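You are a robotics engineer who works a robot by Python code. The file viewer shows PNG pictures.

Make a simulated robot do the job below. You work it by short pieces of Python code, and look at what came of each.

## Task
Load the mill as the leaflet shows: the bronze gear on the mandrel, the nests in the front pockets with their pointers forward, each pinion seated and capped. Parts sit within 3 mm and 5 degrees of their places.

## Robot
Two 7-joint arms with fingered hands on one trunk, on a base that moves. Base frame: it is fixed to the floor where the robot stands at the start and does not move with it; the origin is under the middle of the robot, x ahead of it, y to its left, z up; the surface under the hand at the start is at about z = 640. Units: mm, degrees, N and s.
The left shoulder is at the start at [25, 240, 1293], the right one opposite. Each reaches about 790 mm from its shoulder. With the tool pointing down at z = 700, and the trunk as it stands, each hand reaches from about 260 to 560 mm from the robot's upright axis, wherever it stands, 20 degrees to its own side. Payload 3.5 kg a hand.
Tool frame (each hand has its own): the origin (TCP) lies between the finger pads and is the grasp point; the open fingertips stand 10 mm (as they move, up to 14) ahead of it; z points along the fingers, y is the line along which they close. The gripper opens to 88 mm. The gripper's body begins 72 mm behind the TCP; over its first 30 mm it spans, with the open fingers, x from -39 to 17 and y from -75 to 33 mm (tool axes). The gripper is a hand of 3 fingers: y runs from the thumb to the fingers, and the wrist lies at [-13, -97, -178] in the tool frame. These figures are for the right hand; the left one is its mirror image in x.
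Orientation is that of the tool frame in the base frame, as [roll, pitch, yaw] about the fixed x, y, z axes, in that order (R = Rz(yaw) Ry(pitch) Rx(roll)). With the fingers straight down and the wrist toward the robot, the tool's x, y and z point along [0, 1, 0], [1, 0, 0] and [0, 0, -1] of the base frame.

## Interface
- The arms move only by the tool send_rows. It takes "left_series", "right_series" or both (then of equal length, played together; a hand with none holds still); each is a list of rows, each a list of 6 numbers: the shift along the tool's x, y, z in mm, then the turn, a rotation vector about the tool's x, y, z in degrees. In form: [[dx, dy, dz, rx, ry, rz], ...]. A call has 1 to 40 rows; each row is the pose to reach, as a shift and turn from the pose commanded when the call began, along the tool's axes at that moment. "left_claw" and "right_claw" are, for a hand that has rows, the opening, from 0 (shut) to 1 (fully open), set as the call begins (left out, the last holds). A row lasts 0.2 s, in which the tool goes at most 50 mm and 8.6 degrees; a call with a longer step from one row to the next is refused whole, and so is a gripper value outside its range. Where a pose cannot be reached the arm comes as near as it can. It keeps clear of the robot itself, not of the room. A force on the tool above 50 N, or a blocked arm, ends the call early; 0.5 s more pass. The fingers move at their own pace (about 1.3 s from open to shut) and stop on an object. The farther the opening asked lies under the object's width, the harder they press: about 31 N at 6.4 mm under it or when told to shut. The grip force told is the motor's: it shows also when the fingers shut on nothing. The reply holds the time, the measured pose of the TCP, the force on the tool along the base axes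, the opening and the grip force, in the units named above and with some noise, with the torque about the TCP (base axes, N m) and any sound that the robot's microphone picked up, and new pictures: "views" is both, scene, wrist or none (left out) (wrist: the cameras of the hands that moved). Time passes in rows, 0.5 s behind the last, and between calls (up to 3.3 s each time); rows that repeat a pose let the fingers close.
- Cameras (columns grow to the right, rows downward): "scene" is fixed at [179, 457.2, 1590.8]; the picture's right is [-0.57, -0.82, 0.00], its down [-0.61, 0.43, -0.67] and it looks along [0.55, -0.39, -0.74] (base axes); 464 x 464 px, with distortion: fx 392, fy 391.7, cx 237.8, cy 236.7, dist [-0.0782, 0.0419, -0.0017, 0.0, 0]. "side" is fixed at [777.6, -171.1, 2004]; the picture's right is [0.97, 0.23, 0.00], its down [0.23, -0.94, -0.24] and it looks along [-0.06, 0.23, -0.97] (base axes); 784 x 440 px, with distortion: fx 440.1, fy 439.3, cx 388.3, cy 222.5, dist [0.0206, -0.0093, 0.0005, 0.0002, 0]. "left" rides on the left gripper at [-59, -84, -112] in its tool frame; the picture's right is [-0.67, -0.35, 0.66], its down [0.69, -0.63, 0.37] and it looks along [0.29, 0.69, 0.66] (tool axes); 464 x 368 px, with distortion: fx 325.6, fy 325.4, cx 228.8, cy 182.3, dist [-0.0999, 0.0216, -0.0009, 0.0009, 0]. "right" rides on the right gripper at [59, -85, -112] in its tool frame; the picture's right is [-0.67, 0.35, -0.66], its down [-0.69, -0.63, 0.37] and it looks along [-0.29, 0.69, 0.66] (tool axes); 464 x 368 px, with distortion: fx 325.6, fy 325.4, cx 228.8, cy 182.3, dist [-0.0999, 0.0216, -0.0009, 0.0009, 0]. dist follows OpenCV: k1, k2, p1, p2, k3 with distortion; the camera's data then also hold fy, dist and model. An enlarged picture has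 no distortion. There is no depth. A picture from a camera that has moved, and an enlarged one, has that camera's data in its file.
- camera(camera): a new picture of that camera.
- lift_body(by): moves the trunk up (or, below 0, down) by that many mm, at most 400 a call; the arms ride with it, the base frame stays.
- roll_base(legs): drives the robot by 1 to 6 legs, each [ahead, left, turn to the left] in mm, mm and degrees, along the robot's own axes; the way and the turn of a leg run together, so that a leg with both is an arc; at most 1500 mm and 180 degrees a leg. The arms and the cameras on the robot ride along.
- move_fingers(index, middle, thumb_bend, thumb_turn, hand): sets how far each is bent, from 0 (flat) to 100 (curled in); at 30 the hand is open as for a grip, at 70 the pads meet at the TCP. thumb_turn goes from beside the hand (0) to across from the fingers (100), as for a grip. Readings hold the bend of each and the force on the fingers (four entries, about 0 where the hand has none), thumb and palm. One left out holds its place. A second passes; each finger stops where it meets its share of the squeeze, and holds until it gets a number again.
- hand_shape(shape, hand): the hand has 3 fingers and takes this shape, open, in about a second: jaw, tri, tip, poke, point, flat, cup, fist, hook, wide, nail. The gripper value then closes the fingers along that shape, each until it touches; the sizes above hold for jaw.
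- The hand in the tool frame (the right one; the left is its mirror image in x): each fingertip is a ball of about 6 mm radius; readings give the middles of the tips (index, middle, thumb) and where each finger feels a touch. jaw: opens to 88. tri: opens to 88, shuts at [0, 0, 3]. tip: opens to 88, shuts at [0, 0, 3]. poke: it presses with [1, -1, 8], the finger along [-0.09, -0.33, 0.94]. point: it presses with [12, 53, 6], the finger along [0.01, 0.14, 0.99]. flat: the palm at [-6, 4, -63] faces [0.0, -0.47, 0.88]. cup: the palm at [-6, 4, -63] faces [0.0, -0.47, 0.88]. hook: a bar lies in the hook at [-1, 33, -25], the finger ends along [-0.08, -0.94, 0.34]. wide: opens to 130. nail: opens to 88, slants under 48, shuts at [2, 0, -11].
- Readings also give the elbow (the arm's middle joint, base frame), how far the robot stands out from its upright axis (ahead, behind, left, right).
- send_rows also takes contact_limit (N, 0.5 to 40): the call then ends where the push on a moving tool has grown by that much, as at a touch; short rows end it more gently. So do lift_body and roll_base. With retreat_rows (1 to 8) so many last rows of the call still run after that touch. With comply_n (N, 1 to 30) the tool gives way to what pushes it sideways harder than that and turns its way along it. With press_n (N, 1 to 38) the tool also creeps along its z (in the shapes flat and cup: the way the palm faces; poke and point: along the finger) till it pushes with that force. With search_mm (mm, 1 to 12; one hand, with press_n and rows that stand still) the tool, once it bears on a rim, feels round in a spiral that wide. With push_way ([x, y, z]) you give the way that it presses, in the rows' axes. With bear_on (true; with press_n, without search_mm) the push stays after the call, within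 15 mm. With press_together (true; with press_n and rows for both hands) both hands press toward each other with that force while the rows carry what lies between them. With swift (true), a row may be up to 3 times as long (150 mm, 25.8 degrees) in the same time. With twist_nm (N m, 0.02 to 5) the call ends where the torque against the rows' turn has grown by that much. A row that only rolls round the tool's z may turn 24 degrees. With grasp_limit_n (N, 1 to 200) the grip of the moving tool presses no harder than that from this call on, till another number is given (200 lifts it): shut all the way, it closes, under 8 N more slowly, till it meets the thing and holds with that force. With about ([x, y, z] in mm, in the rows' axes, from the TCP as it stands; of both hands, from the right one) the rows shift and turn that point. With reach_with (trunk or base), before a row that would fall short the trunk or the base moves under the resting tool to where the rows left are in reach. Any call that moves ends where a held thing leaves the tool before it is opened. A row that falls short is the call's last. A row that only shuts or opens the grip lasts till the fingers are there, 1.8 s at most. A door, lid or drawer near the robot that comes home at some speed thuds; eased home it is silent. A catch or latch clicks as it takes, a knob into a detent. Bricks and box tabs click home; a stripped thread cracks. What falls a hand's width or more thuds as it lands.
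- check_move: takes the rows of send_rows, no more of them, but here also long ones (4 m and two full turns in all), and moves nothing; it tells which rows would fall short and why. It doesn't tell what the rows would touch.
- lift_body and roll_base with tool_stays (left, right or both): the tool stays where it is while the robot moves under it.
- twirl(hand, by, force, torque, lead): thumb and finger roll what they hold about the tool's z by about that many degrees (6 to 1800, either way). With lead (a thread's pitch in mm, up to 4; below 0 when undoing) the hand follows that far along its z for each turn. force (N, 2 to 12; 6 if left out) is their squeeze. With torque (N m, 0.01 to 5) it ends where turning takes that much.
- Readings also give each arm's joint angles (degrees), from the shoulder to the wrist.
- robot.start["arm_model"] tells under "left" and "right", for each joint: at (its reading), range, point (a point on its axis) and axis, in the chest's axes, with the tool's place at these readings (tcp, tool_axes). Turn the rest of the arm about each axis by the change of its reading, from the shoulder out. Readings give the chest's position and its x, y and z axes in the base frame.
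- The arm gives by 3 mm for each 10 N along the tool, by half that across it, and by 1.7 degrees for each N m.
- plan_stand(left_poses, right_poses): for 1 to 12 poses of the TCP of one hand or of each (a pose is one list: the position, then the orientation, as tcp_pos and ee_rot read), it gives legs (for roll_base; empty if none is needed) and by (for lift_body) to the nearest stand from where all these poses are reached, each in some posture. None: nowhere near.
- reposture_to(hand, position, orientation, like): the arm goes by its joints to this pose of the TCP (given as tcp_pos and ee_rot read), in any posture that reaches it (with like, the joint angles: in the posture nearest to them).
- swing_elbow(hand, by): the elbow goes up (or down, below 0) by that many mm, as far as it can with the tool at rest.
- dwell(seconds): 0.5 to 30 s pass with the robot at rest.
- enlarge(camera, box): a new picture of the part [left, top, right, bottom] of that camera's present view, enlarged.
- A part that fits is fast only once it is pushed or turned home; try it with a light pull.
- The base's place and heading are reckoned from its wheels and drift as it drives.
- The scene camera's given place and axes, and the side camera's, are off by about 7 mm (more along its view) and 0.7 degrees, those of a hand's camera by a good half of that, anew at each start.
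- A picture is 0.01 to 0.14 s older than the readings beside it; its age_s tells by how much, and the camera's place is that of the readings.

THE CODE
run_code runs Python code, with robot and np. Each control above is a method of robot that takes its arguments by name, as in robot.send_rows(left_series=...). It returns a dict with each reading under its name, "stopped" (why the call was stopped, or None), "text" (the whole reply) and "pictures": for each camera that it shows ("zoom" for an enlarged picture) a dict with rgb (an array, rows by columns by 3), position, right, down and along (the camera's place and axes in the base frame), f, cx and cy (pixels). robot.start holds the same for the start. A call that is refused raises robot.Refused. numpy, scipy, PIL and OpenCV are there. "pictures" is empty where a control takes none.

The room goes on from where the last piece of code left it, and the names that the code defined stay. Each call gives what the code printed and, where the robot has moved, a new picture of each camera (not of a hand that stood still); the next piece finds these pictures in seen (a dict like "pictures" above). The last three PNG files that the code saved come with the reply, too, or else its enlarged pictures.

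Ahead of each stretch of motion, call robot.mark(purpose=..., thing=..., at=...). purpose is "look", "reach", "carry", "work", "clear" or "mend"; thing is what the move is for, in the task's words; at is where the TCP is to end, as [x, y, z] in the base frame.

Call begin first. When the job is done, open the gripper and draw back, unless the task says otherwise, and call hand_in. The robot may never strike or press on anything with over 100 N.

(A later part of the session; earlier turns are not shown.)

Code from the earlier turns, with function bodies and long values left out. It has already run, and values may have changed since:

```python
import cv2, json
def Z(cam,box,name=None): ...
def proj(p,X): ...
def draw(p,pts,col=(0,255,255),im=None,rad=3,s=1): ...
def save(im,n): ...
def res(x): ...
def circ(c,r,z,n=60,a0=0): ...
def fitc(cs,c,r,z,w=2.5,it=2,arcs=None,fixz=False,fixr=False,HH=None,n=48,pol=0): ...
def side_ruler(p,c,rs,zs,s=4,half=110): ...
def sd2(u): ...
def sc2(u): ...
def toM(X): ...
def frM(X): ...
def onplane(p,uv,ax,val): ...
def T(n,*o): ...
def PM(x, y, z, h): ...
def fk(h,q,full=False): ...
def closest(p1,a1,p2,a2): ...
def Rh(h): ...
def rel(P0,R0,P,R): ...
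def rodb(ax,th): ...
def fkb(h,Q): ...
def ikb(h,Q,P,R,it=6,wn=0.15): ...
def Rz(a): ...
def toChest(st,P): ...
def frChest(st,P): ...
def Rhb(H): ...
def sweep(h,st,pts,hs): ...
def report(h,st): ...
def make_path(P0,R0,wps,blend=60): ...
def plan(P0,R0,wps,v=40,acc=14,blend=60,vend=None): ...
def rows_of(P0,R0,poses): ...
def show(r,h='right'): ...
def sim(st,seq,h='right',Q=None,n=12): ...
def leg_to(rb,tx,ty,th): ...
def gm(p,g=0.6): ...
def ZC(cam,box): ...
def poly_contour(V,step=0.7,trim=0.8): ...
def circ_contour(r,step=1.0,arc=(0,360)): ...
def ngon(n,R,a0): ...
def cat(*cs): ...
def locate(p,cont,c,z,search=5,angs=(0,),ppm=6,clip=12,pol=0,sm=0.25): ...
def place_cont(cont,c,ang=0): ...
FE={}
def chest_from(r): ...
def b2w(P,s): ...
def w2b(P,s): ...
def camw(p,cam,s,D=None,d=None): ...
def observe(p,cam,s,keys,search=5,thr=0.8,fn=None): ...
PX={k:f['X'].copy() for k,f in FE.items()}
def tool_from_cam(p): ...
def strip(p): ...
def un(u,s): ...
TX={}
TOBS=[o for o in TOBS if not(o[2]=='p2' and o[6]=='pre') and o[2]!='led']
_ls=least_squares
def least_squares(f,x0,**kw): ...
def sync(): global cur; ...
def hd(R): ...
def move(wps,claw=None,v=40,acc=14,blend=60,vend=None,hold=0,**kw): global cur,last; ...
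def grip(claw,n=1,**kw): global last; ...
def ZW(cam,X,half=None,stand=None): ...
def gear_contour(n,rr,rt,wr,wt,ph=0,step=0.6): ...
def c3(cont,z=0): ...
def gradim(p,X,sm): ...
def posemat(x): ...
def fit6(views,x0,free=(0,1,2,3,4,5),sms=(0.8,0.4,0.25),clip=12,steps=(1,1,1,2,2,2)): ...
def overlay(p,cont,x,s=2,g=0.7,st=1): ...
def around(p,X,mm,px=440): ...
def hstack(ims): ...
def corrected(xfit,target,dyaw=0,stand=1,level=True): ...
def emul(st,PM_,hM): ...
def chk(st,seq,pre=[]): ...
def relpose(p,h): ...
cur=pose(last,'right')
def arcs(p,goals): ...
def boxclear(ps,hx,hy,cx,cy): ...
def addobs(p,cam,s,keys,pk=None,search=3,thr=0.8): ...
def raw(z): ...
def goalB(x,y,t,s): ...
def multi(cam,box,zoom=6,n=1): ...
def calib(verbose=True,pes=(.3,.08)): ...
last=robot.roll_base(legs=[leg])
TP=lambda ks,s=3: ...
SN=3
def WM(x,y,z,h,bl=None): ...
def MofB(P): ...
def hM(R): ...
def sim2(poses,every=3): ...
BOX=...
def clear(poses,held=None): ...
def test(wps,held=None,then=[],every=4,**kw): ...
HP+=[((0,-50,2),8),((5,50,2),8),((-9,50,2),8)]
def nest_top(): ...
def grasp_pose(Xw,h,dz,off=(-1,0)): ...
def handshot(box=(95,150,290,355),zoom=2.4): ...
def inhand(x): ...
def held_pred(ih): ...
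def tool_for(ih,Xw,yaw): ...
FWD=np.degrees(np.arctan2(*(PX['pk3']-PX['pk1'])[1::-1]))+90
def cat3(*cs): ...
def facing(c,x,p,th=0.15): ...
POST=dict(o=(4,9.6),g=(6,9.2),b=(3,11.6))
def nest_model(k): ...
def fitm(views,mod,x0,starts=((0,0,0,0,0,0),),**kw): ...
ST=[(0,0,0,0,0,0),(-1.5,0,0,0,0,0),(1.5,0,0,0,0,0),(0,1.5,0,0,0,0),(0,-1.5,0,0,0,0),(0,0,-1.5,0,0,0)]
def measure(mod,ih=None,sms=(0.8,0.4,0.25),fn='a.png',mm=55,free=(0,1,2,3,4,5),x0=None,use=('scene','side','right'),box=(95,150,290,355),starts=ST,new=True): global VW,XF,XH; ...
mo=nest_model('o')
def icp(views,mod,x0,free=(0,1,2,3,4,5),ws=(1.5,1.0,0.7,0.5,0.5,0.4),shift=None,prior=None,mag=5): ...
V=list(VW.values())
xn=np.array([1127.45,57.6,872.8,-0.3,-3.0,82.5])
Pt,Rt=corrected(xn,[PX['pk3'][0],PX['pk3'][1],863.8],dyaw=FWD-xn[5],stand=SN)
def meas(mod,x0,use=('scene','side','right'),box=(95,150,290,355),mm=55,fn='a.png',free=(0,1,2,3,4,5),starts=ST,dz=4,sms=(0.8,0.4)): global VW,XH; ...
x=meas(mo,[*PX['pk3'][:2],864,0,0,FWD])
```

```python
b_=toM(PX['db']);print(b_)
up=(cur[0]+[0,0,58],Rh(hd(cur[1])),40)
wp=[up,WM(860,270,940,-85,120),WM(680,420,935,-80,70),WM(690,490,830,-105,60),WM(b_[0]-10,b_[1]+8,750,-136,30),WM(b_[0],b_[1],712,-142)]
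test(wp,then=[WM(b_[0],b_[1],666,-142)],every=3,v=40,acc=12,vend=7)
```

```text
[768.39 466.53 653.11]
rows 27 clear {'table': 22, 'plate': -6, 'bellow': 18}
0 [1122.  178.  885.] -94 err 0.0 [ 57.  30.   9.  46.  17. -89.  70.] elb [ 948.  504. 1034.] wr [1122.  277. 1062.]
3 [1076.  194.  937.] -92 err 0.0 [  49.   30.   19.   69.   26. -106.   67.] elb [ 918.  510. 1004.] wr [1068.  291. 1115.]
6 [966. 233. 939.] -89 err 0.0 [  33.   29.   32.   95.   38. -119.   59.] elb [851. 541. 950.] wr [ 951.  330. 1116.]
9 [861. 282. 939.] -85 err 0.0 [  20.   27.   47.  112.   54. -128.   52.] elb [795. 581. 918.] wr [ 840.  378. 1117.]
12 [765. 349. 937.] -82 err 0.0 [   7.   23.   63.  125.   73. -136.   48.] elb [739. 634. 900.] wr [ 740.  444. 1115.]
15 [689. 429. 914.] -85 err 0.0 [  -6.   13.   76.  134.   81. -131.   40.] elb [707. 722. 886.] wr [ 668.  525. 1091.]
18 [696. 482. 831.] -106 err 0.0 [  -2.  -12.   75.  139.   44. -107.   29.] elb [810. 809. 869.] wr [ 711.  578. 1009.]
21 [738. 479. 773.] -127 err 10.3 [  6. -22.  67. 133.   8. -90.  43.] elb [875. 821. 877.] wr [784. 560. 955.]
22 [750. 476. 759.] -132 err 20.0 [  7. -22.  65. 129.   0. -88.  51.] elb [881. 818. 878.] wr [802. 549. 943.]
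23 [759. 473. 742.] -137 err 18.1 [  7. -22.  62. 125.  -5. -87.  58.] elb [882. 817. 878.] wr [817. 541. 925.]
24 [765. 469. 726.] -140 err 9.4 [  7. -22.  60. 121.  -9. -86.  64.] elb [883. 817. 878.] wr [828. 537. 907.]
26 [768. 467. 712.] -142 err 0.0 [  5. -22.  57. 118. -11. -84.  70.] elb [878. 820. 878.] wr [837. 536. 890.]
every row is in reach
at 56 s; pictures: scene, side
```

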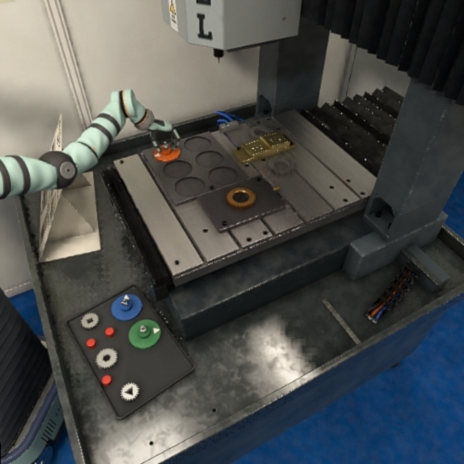

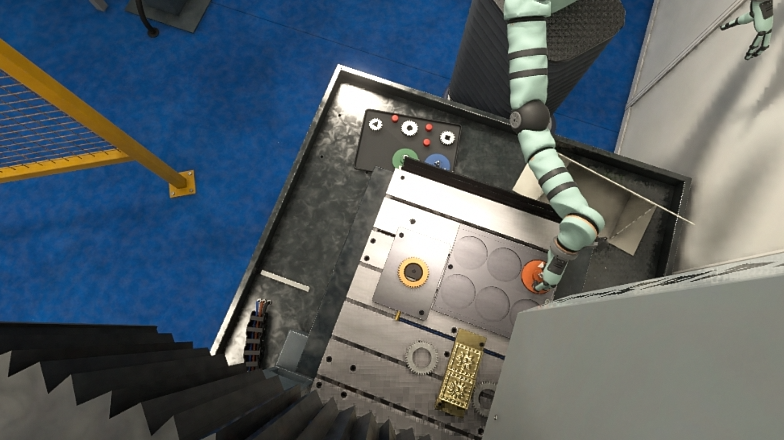

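```python
HP=HP[:8]+[((0,-36,3),8),((5,36,3),8),((-9,36,3),8)];HP[5]=((0,40,-30),14)
BOX['plate']=([730,-40,850],[1170,240,867])
def wpB(): return [(cur[0]+[0,0,58],Rh(hd(cur[1])),40),WM(860,270,940,-82,120),WM(665,425,940,-70,70),WM(680,490,830,-100,60),WM(b_[0]-12,b_[1]+10,750,-135,30),WM(b_[0],b_[1],712,-142)]
test(wpB(),then=[WM(b_[0],b_[1],666,-142)],every=50,v=40,acc=12,vend=7)
robot.mark(purpose='clear',thing='orange nest',at=[round(v) for v in cur[0]+[0,0,58]])
grip(0.66);sync()
robot.mark(purpose='reach',thing='blue nest',at=[round(v) for v in WM(b_[0],b_[1],666,-142)[0]])
move(wpB(),v=40,acc=12,vend=7);sync();print(MofB(cur[0]),MofB(last['right_elbow']))
```

```text
rows 28 clear {'table': 22, 'plate': 7, 'bellow': 31}
0 [1122.  178.  885.] -94 err 0.0 [ 57.  30.   9.  46.  17. -89.  70.] elb [ 948.  504. 1034.] wr [1122.  277. 1062.]
21 [721. 483. 787.] -119 err 2.3 [  8. -22.  77. 135.  20. -92.  28.] elb [880. 816. 877.] wr [757. 572. 966.]
22 [736. 480. 771.] -126 err 29.7 [ 10. -22.  74. 133.   8. -87.  36.] elb [890. 809. 878.] wr [777. 557. 958.]
23 [749. 478. 757.] -132 err 43.0 [ 11. -22.  71. 130.  -0. -85.  44.] elb [895. 805. 879.] wr [794. 546. 948.]
24 [758. 474. 741.] -136 err 41.6 [ 11. -22.  68. 126.  -6. -84.  52.] elb [896. 806. 879.] wr [809. 537. 932.]
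25 [764. 470. 726.] -139 err 30.9 [ 10. -22.  65. 122. -10. -83.  59.] elb [894. 807. 879.] wr [821. 532. 913.]
26 [767. 468. 716.] -141 err 18.4 [  9. -22.  63. 119. -12. -83.  64.] elb [891. 810. 879.] wr [830. 530. 900.]
27 [768. 467. 712.] -142 err 12.2 [  8. -22.  61. 118. -13. -83.  67.] elb [886. 815. 878.] wr [834. 532. 893.]
every row is in reach
t 57.7 stopped: None | tcp [1176.1, 84.2, 877.1] [179.2, 2.0, -8.0] F [0.2, 0.0, -1.2] T [0.01, 0.01, -0.05] w 56.4 g 0.1
   q [56.0, 30.4, 8.7, 45.9, 17.2, -87.8, 69.7] elbow [1022.7, 426.1, 1031.2] tips [[4.5, 34.1, 2.4], [-9.7, 35.2, 3.0], [0.3, -36.4, 2.1]] ff [0.1, 0.1, 0.1, 0.0, 0.0, 0.0]
   ["right joints allow a turn about the tool's z of: [20.0, -70.0]", 'stops so far: 1', 'right_mean force: [-0.04, -0.2, 0.17]']
t 64.6 stopped: None | tcp [843.6, 396.2, 710.9] [-179.7, 0.0, -55.9] F [0.1, -0.4, -0.2] T [-0.01, -0.01, -0.02] w 56.7 g 0.0
   q [-20.1, 11.8, 18.4, 116.2, 19.2, -110.8, 119.9] elbow [779.5, 713.7, 896.3] tips [[4.5, 34.1, 2.4], [-9.7, 35.2, 3.0], [0.3, -36.4, 2.1]] ff [0.1, 0.1, 0.0, 0.1, 0.1, 0.0]
   ["right joints allow a turn about the tool's z of: [140.0, -350.0]", 'stops so far: 1']
   rows 28 miss [ 0.3 -0.3 -0.7]
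[768.01 467.07 711.31] [682.4  778.42 896.66]
at 65 s; pictures: scene, right, side
```

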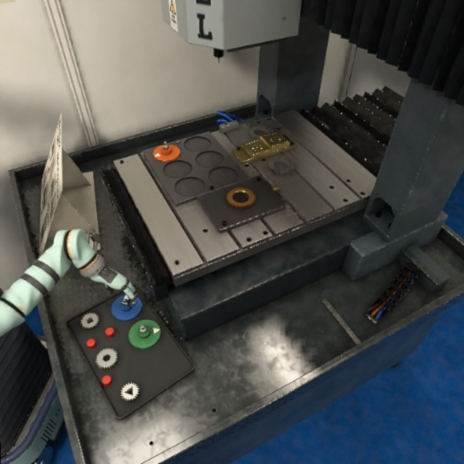

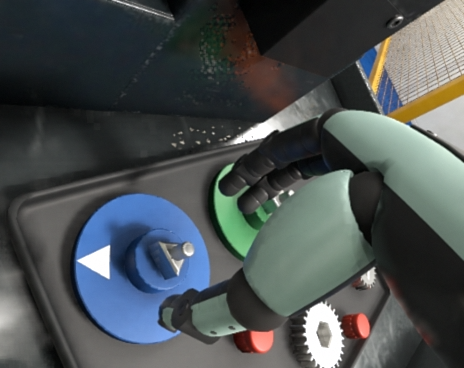

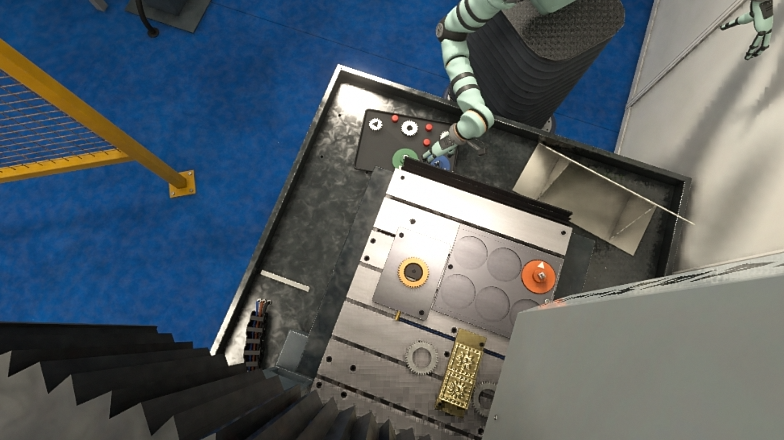

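```python
def nest_model(k,bottom=True,post=True):
    n,Rr=POST[k];pc=poly_contour(ngon(n,Rr,90),0.5)
    def f(x,p):
        L=[c3(circ_contour(42.3,0.7),-0.2),c3(poly_contour([(41.8,0),(25.1,9),(25.1,-9)],0.4))]
        if post: L+=[c3(circ_contour(16.5,0.7),13.8),facing(c3(circ_contour(16.5,0.7),0),x,p),c3(pc,26),facing(c3(pc,14),x,p)]
        if bottom: L.append(facing(c3(circ_contour(42.3,0.9),-8),x,p))
        return cat3(*L)
    return f
NO=meas(nest_model('o',False),[*PX['pk3'][:2],864,0,0,FWD],use=('scene','side'),fn='b.png')
mb_=nest_model('b')
xb=meas(mb_,[*PX['db'],0,0,-22.1],use=('scene','right'),box=(55,185,245,350),free=(0,1,2,5))
```

```text
pred [1130.     55.6   864.      0.      0.     83.68] 
fit  [1129.9    55.45  864.6     0.26   -1.52   84.78] handshift [0. 0. 0.] 0.145 [0.76 0.86]
pred [815.46 378.28 653.11   0.     0.   -22.1 ] 
fit  [807.56 379.19 664.97   0.     0.   -22.01] handshift [  8.09  -0.83 -10.35] 0.094 [0.86 0.82]
hand [815.65 378.36 654.61   0.     0.   -21.98] 0.057 [0.82]
at 65 s; pictures: b.png, a.png
```

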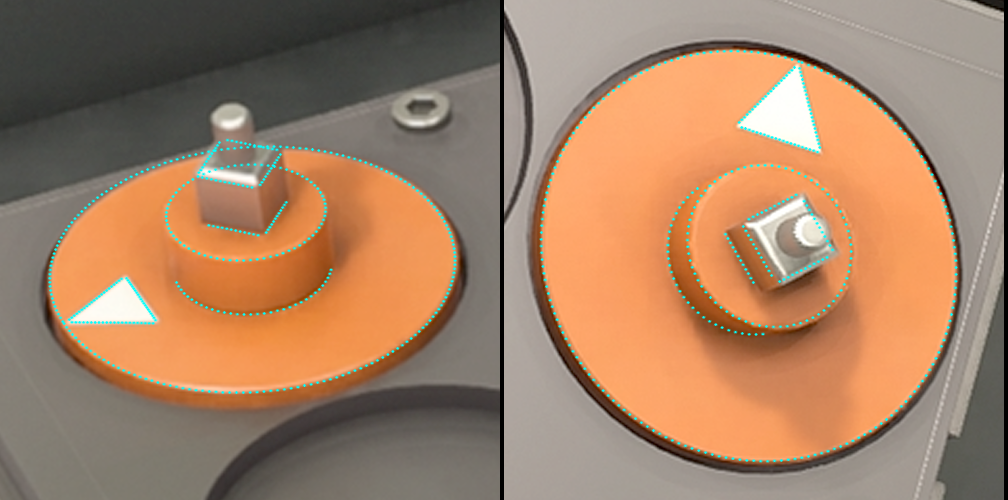

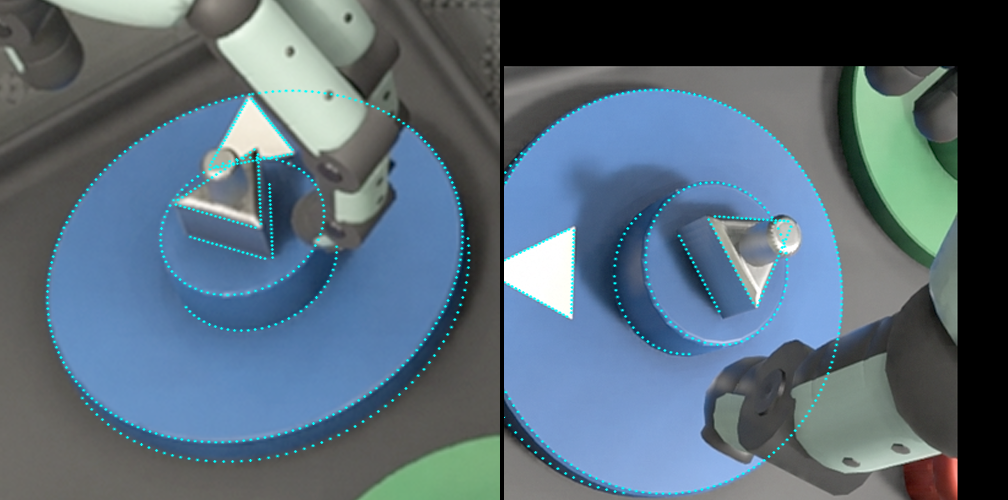

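```python
VO=[ZW(c,NO[:3]) for c in ('scene','side')];mo2=nest_model('o',False)
x,d,m,f=icp(VO,mo2,[*NO[:3],0,0,NO[5]],free=(0,1,2,5));print(x,m,f)
for v in VO: print(icp([v],mo2,x,free=(0,1,5))[::2])
print(icp(VO,mo2,x)[::2])
ims=[]
for p in VO:
    pp=around(p,x[:3]+[0,0,4],50,750);im=overlay(pp,mo2(x,p),x,1,st=3);draw(pp,circ(PX['pk3'],44.7,PX['pk3'][2],90),col=(255,255,0),im=im,rad=0.8);draw(pp,circ(x,3.8,x[2]+37.5,20),im=im,rad=0.8);ims.append(im)
save(hstack(ims),'a.png')
```

```text
[1129.55   55.33  864.92    0.      0.     84.07] 0.151 [np.float64(0.62), np.float64(0.71)]
(array([1128.57,   55.81,  864.92,    0.  ,    0.  ,   82.67]), 0.16)
(array([1129.6 ,   55.45,  864.92,    0.  ,    0.  ,   84.08]), 0.134)
(array([1130.01,   55.46,  864.49,    0.23,   -1.56,   84.71]), 0.155)
at 65 s; pictures: a.png
```

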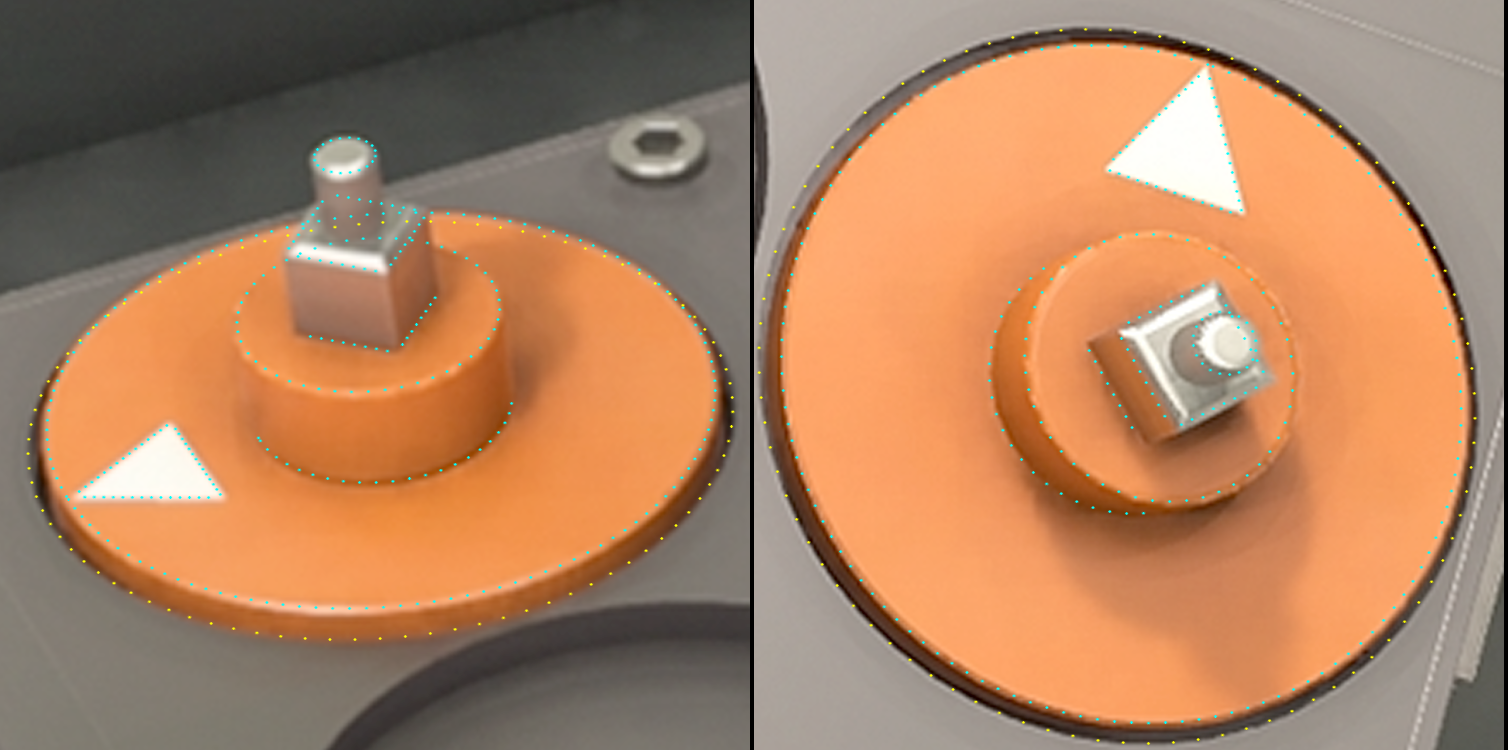

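```python
NO=x.copy()
POST=dict(o=(4,9.85),g=(6,9.4),b=(3,11.8))
def nest_model(k,bottom=True,post=True):
    n,Rr=POST[k];pc=poly_contour(ngon(n,Rr,90),0.5)
    def f(x,p):
        top=c3(circ_contour(42.6,0.7),-0.4);far=facing((top[0],-top[1]),x,p,-0.2)
        L=[far,facing(c3(circ_contour(42.3,1.4),-0.2),x,p,0.2),c3(poly_contour([(42.0,0),(25.2,9.1),(25.2,-9.1)],0.4))]
        if post: L+=[c3(circ_contour(16.6,0.7),13.7),facing(c3(circ_contour(16.7,0.7),0),x,p),c3(pc,25.8),facing(c3(pc,14),x,p)]
        if bottom: L.append(facing(c3(circ_contour(42.6,0.9),-7.7),x,p))
        return cat3(*L)
    return f
mb_=nest_model('b');print(icp([VW['right']],mb_,XH,free=(0,1,2,5))[::2],icp([VW['right']],mb_,[*XH[:2],653.3,0,0,XH[5]],free=(0,1,5))[::2])
xb=icp([VW['right']],mb_,[*XH[:2],653.3,0,0,XH[5]],free=(0,1,5))[0]
Pg,Rg=grasp_pose(xb[:3],-142,12.5,off=(-1,-1))
move([(Pg+[0,0,22],Rg,14),(Pg,Rg)],v=16,acc=10,vend=3)
grip(0.0)
sync();print(cur[0]-Pg)
x=meas(mb_,xb,use=('right',));ih=inhand(x);print(ih[0])
Pt,Rt=tool_for(ih,PX['pk2']+[0,0,8+13],FWD);print(MofB(Pt),hM(Rt))
wp=[(cur[0]+[0,0,50],cur[1],25),WM(745,482,765,-130,30),WM(680,495,840,-98,50),WM(660,470,925,-72,45),WM(830,280,935,-52,120),(Pt+[0,0,26],Rt,25),(Pt,Rt)]
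test(wp,held=(43,23),then=[(Pt-[0,0,20],Rt)],v=38,acc=11,vend=5,every=50)
```

```text
(array([815.63, 378.61, 654.56,   0.  ,   0.  , -22.39]), 0.096) (array([814.92, 378.34, 653.3 ,   0.  ,   0.  , -21.93]), 0.146)
t 66.9 stopped: None | tcp [841.9, 393.5, 664.3] [179.8, -0.1, -55.8] F [0.9, 0.0, -0.6] T [0.0, 0.0, 0.0] w 56.7 g 0.1
   q [-19.4, 13.9, 14.2, 106.5, 14.0, -101.2, 122.2] elbow [778.9, 705.3, 895.7] tips [[4.5, 34.1, 2.4], [-9.7, 35.2, 3.0], [0.3, -36.4, 2.1]] ff [0.1, 0.1, 0.0, 0.0, 0.0, 0.1]
   ["right joints allow a turn about the tool's z of: [130.0, -350.0]", 'stops so far: 1']
   rows 7 miss [-0.6 -1.7 -1.1]
t 68.6 stopped: None | tcp [842.0, 393.5, 664.5] [179.8, -0.1, -55.8] F [0.1, 0.2, -0.2] T [-0.01, -0.01, 0.03] w 27.2 g 16.0
   q [-19.4, 13.9, 14.2, 106.5, 14.0, -101.2, 122.2] elbow [778.9, 705.3, 895.7] tips [[4.6, 15.6, 3.6], [-10.5, 15.8, 3.1], [0.2, -25.5, 2.7]] ff [2.9, 1.9, 0.0, 0.1, 5.3, 0.0]
   ["right joints allow a turn about the tool's z of: [130.0, -350.0]", 'stops so far: 1', 'right_mean force: [-0.23, -0.15, 0.22]', 'right_touch: [[3.0, 11.2, 2.5], [-7.9, 12.2, 2.9], [0.0, -19.3, 2.6]]']
[-0.78 -0.97  0.2 ]
pred [814.92 378.34 653.3    0.     0.   -21.93] 
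fit  [816.57 378.89 654.83  -0.26  -1.19 -21.94] handshift [0. 0. 0.] 0.112 [0.77]
[-1.   -3.92 11.14]
[1028.39  179.44  893.8 ] -36.28603141794918
rows 30 clear {'table': 0, 'plate': -5, 'bellow': 30}
0 [767. 464. 672.] -142 err 0.0 [ -19.   13.   15.  108.   14. -102.  122.] elb [682. 773. 895.] wr [836. 535. 850.]
29 [1028.  179.  894.] -36 err 0.0 [ 37.  55.   1.  58.  81. -75.  -0.] elb [ 796.  477. 1042.] wr [ 941.  230. 1070.]
every row is in reach
at 69 s; pictures: scene, right, side, a.png
```

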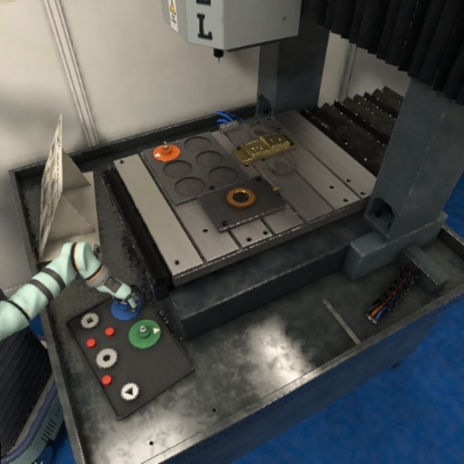

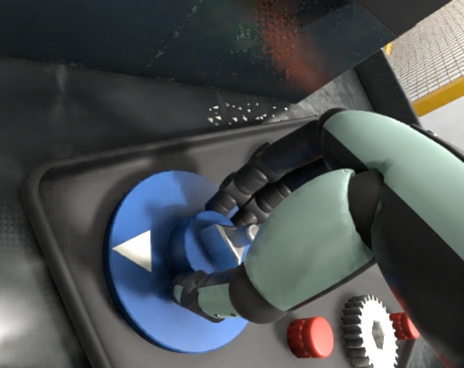

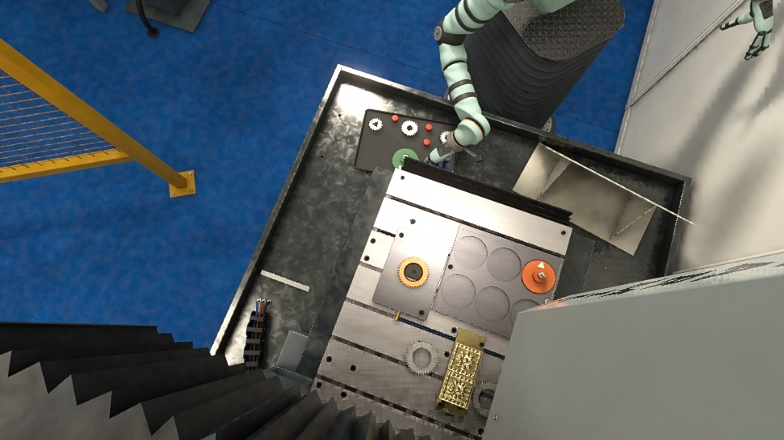

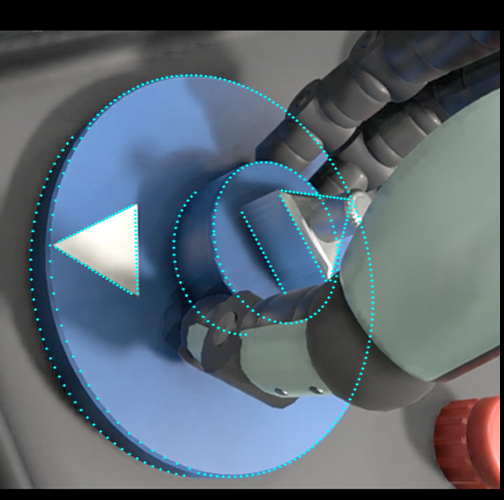

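```python
robot.mark(purpose='carry',thing='blue nest',at=[round(v) for v in Pt-[0,0,18]])
move(wp,v=38,acc=11,vend=5)
sync();x=meas(mb_,held_pred(ih));print(PX['pk2'],FWD)
```

```text
t 75.3 stopped: None | tcp [1083.5, 90.7, 890.0] [178.7, 1.0, 49.4] F [-0.4, -0.3, -1.7] T [-0.01, -0.02, -0.01] w 20.2 g 31.1
   q [36.7, 54.1, -3.1, 54.2, 81.1, -68.9, -3.8] elbow [874.4, 412.3, 1063.3] tips [[4.6, 15.6, 3.6], [-8.3, 15.5, 3.3], [0.2, -22.3, 1.6]] ff [19.3, 10.4, 0.0, 0.0, 27.8, 0.0]
   ["right joints allow a turn about the tool's z of: [110.0, -20.0]", 'stops so far: 1', 'right_touch: [[4.1, 12.1, 3.6], [-7.9, 12.8, 3.4], [-0.2, -19.3, 2.1]]']
   rows 30 miss [ 1.  -1.2 -3.4]
pred [1038.29   64.63  881.05   -0.31   -0.07   83.34] 
fit  [1038.7    63.92  881.1    -0.64    0.51   80.86] handshift [ 0.28 -0.14  0.14] 0.093 [0.3  0.52 0.71]
hand [1038.98   63.78  881.23   -0.55    0.44   80.69] 0.098 [0.73]
[1038.46   65.76  861.6 ] 83.67502062712546
at 75 s; pictures: scene, right, side, a.png
```

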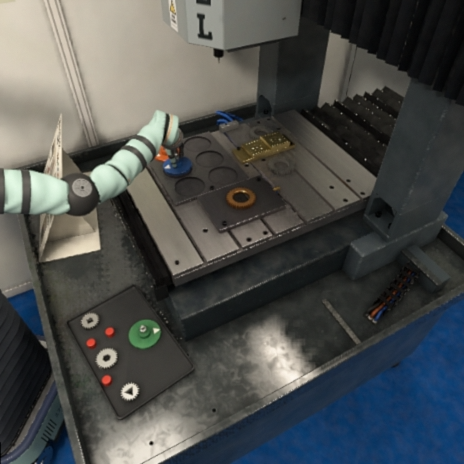

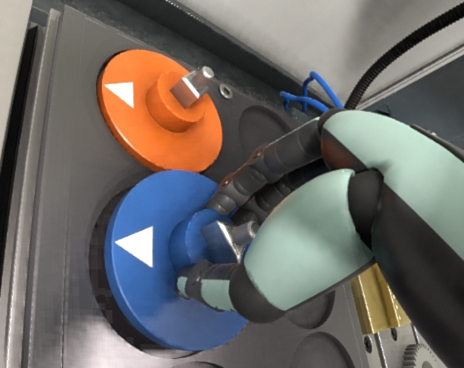

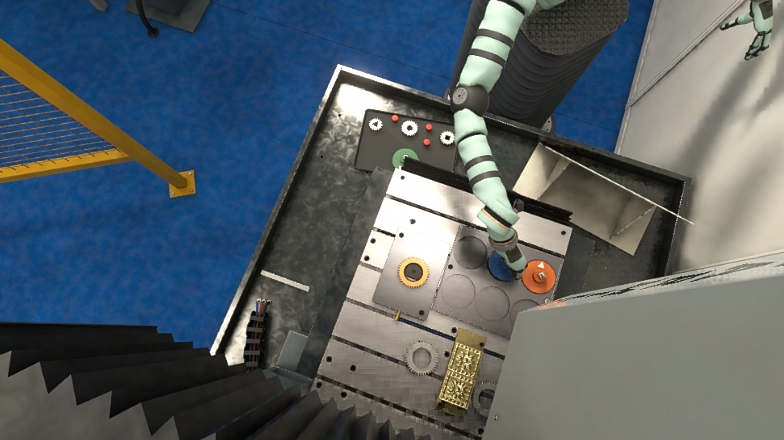

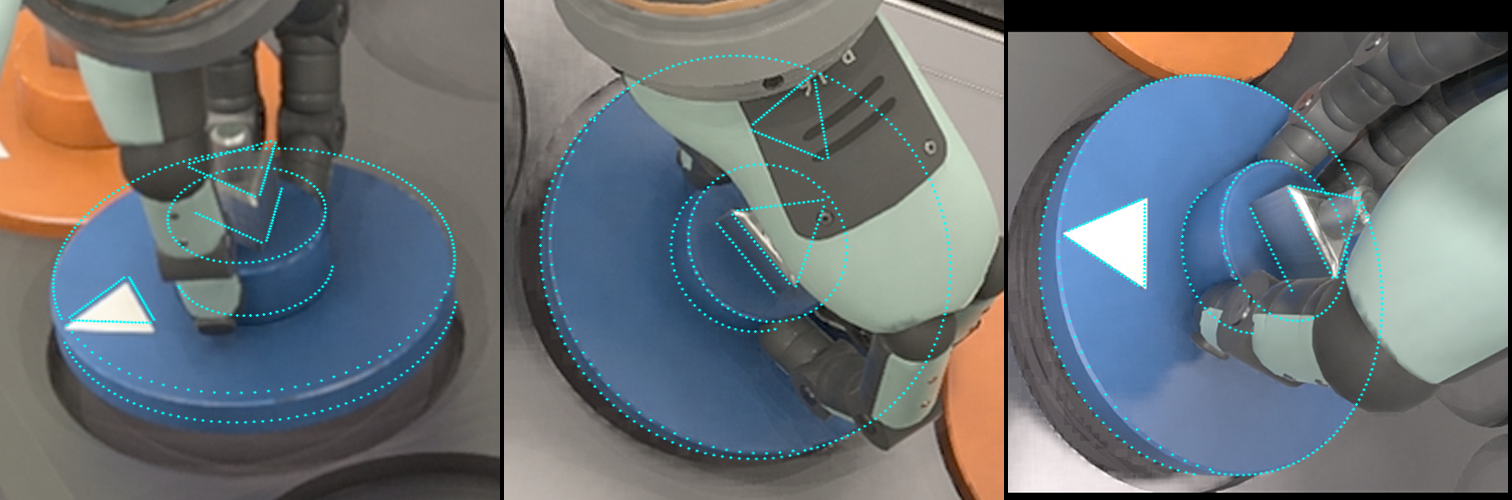

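```python
def meas2(mod,x0,box=(95,150,290,355),mm=55,fn='a.png',dz=4,new=True,hfree=(0,1,2,3,4,5),hst=ST,sms=(0.8,0.4),hmod=None):
    global VW,XH
    if new: VW={c:(ZW(c,np.array(x0[:3])) if c!='right' else camw(handshot(box),'right',SN)) for c in ('scene','side','right')}
    V=list(VW.values());hmod=hmod or mod
    x,s=fitm(V[2:],hmod,x0,hst,sms=sms,free=hfree);XH,_,m,f=icp(V[2:],hmod,x,free=hfree,ws=(1,.7,.5,.4));print('pred ',np.array(x0),'\nhand ',XH,m,np.array(f))
    x,s=fitm(V[:2],mod,XH,[(0,0,0,0,0,0),(0,0,-2,0,0,0),(-1,0,-1,0,0,0),(0,1,-2,0,0,0)],sms=sms,free=(0,1,2))
    x,_,m,f=icp(V[:2],mod,x,free=(0,1,2),ws=(.7,.5,.4));print('fixed',x,m,np.array(f),'diff',(XH-x)[:3])
    save(hstack([overlay(around(p,x[:3]+[0,0,dz],mm,500),(hmod if i==2 else mod)(x,p),XH if i==2 else x,1,st=2) for i,p in enumerate(V)]),fn);return x
x=meas2(mb_,x,new=False)
# the placed orange nest as a calibration mark
FE['no']=dict(X=NO[:3].copy(),cont=circ_contour(42.4));PX['no']=NO[:3].copy()
V3=np.array([(42,0),(25.2,9.1),(25.2,-9.1)])@Rz(NO[5])[:2,:2].T;FE['npo']=dict(X=np.r_[NO[:2]+V3.mean(0),NO[2]],cont=poly_contour(V3-V3.mean(0)));PX['npo']=FE['npo']['X'].copy()
addobs(raw(VO[0]),'scene',0,['npo']);addobs(raw(VO[1]),'side',0,['npo'])
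p1=Z('right',[85,40,240,175]);im=addobs(p1,'right',3,['npo'],'hovB');save(cv2.resize(im,None,fx=1.5,fy=1.5),'b.png')
zd=ZW('side',b2w(cur[0]+cur[1]@TX['p1'],3));save(draw(zd,TP(['p1','p2','p3','p4','k1']),s=2),'c.png')
```

```text
pred  [1038.7    63.92  881.1    -0.64    0.51   80.86] 
hand  [1038.98   63.77  881.18   -0.39    0.47   80.79] 0.104 [0.75]
fixed [1039.22   64.49  878.24   -0.39    0.47   80.79] 0.124 [0.65 0.51] diff [-0.24 -0.72  2.94]
   scene npo [-0.21 -0.18] 1.58
   side npo [ 0.07 -0.03] 2.0
   right npo [ 1.25 -2.53] 2.0
at 75 s; pictures: a.png, b.png, c.png
```

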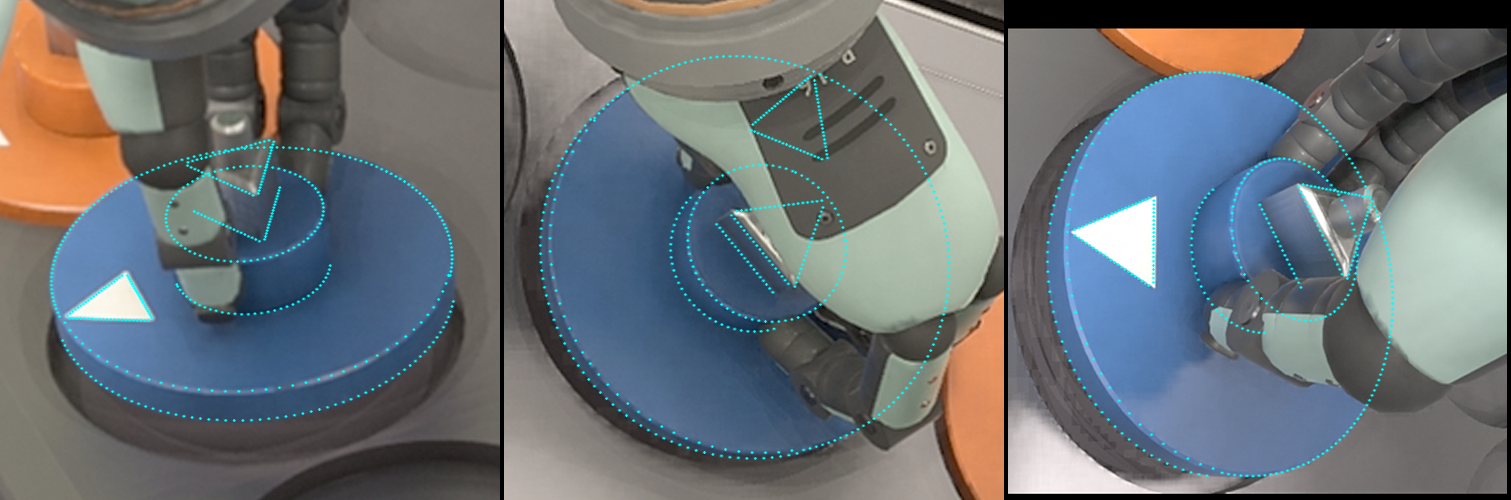

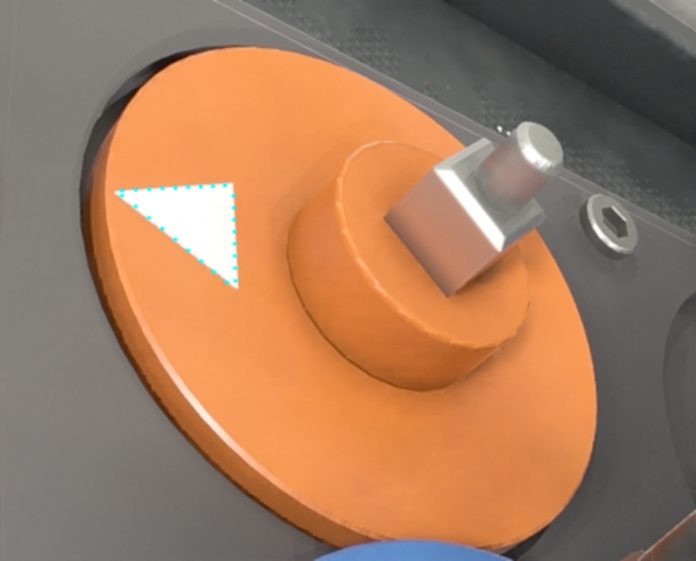

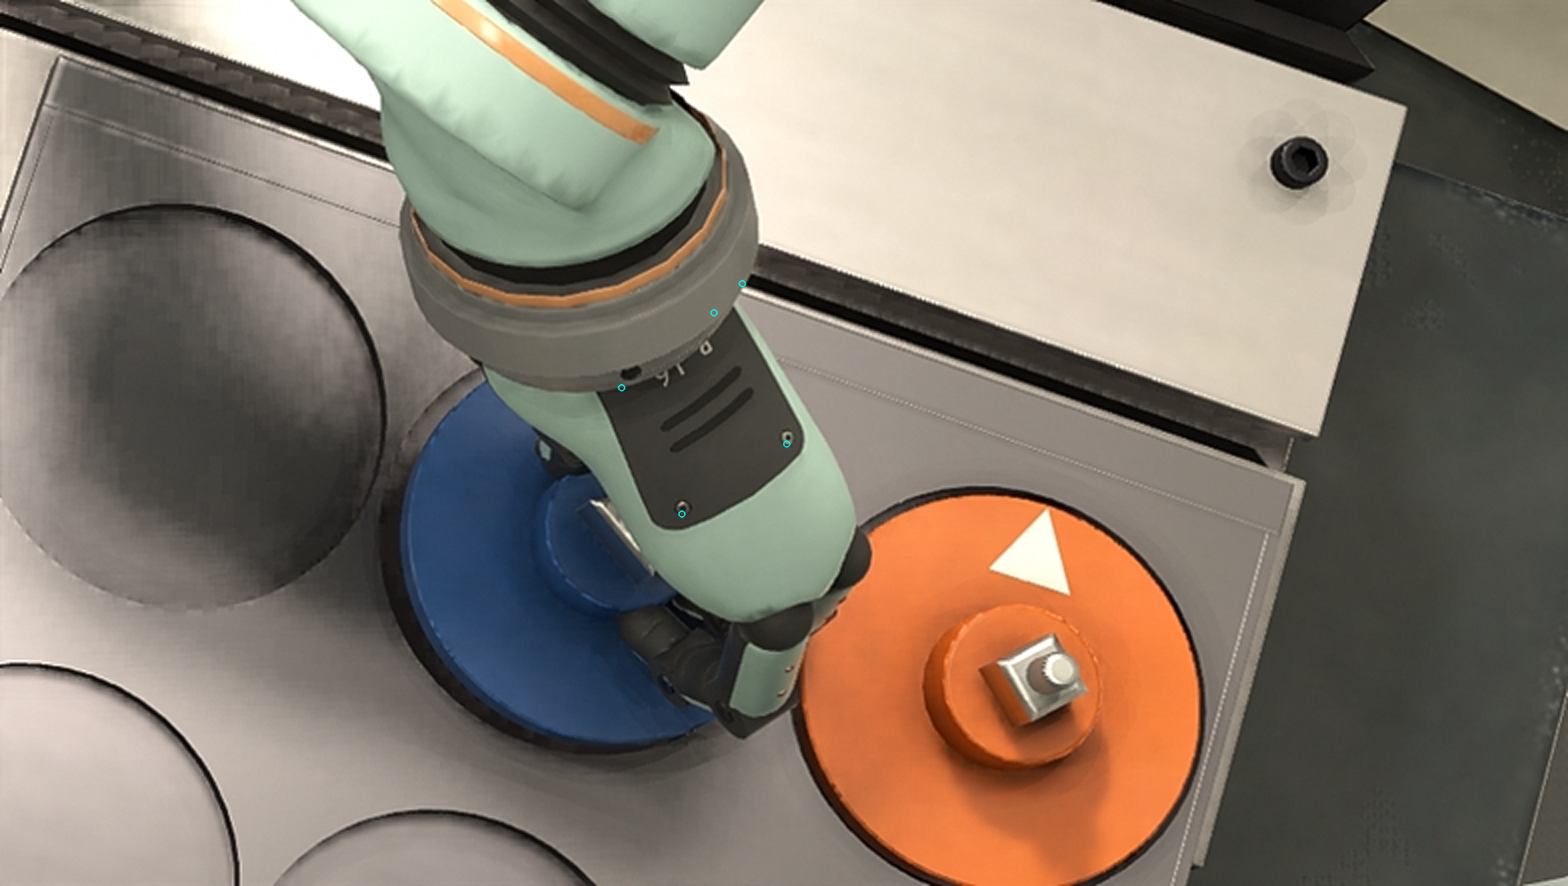

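```python
for n,u in dict(p1=(787,437),p3=(683,508)).items(): TOBS.append(('side',zd['raw'],n,np.array(un(u,2)),cur,3,'hovB'))
Pt,Rt=corrected(x,[PX['pk2'][0],PX['pk2'][1],864.8],dyaw=FWD-x[5],stand=SN)
move([(Pt+[0,0,8],Rt,2.5),(Pt-[0,0,2.5],Rt)],v=3,acc=3,contact_limit=5,hold=1)
sync();print(cur[0]-Pt)
x=meas2(nest_model('b',False),[*PX['pk2'][:2],865.5,0,0,FWD]);print(PX['pk2'])
```

```text
t 77.9 stopped: None | tcp [1081.3, 91.7, 875.3] [179.0, 0.3, 52.2] F [-1.2, 0.4, 0.3] T [0.05, -0.02, -0.04] w 20.1 g 31.2
   q [38.2, 52.6, -2.6, 49.0, 83.4, -68.7, -11.1] elbow [884.1, 411.2, 1057.9] tips [[4.1, 15.6, 2.1], [-9.7, 15.4, 3.2], [1.0, -21.7, 1.7]] ff [19.7, 9.9, 0.1, 0.0, 29.7, 0.0]
   ["right joints allow a turn about the tool's z of: [110.0, -20.0]", 'stops so far: 1', 'right_touch: [[3.0, 12.5, 2.9], [-9.7, 11.7, 3.0], [1.0, -19.3, 2.4]]']
   rows 11 miss [-0.2 -0.3 -0.7]
[-0.33 -0.09 -1.83]
pred  [1038.46   65.76  865.5     0.      0.     83.68] 
hand  [1037.55   65.06  866.07    0.64    0.27   79.9 ] 0.079 [0.7]
fixed [1037.66   65.08  865.09    0.64    0.27   79.9 ] 0.142 [0.66 0.42] diff [-0.12 -0.03  0.98]
[1038.46   65.76  861.6 ]
at 78 s; pictures: scene, right, side, a.png
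```

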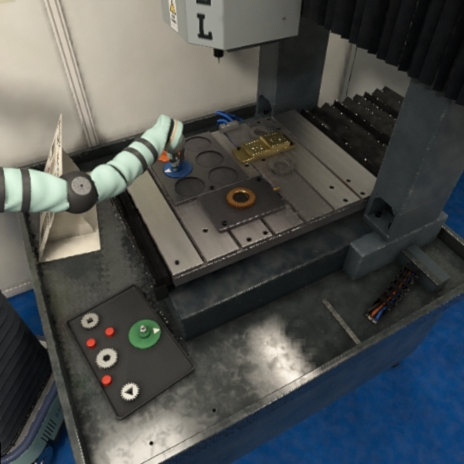

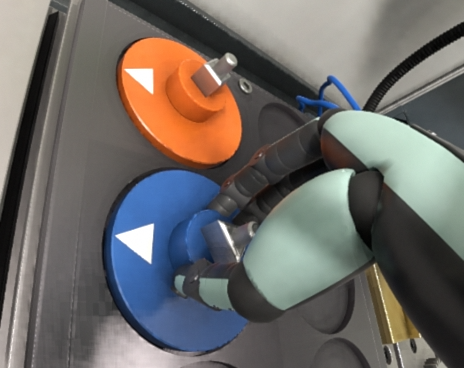

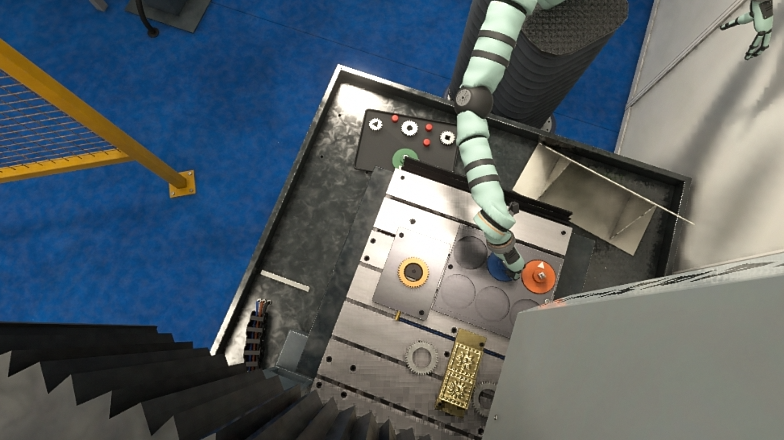

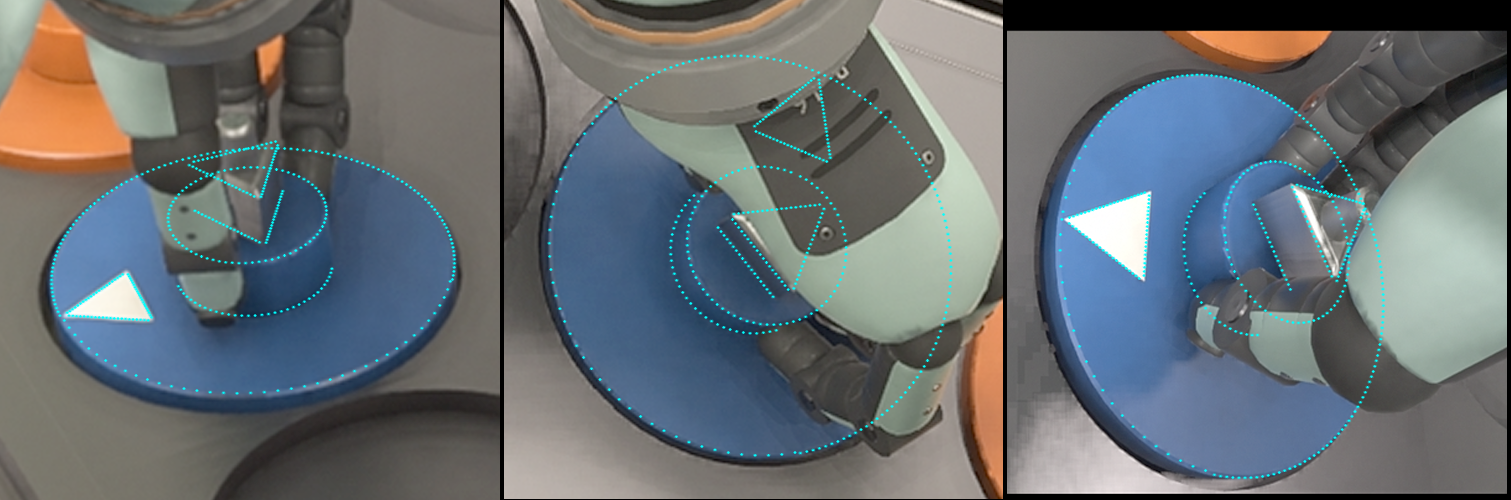

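```python
Pt,Rt=corrected(x,[PX['pk2'][0],PX['pk2'][1],x[2]],dyaw=FWD-x[5]+0.3,stand=SN,level=False)
robot.mark(purpose='work',thing='blue nest pointer',at=[round(v) for v in Pt])
move([(Pt+[0,0,1.2],Rt,0.5),(Pt,Rt)],v=6,acc=4)
sync();print(cur[0]-Pt)
x=meas2(nest_model('b',False),[*PX['pk2'][:2],865.5,0,0,FWD]);print(PX['pk2'])
```

```text
t 79.4 stopped: None | tcp [1083.5, 92.5, 875.3] [178.9, 0.1, 56.2] F [0.0, 0.4, 1.9] T [-0.02, -0.02, -0.04] w 20.0 g 31.3
   q [39.6, 52.2, -1.8, 46.1, 86.4, -70.5, -17.2] elbow [887.3, 408.1, 1063.3] tips [[3.6, 14.2, 3.2], [-11.0, 14.9, 3.0], [0.1, -22.5, 1.9]] ff [19.0, 11.1, 0.1, 0.1, 29.0, 0.1]
   ["right joints allow a turn about the tool's z of: [110.0, -10.0]", 'stops so far: 1', 'right_touch: [[2.9, 13.4, 2.7], [-9.0, 11.5, 3.0], [0.0, -19.1, 1.4]]']
   rows 6 miss [ 1.5 -0.4 -1.3]
[ 0.33 -0.28 -0.39]
pred  [1038.46   65.76  865.5     0.      0.     83.68] 
hand  [1038.14   64.97  865.77    1.      0.38   85.78] 0.091 [0.72]
fixed [1038.26   64.99  865.26    1.      0.38   85.78] 0.117 [0.64 0.4 ] diff [-0.12 -0.03  0.51]
[1038.46   65.76  861.6 ]
at 79 s; pictures: scene, right, side, a.png
```

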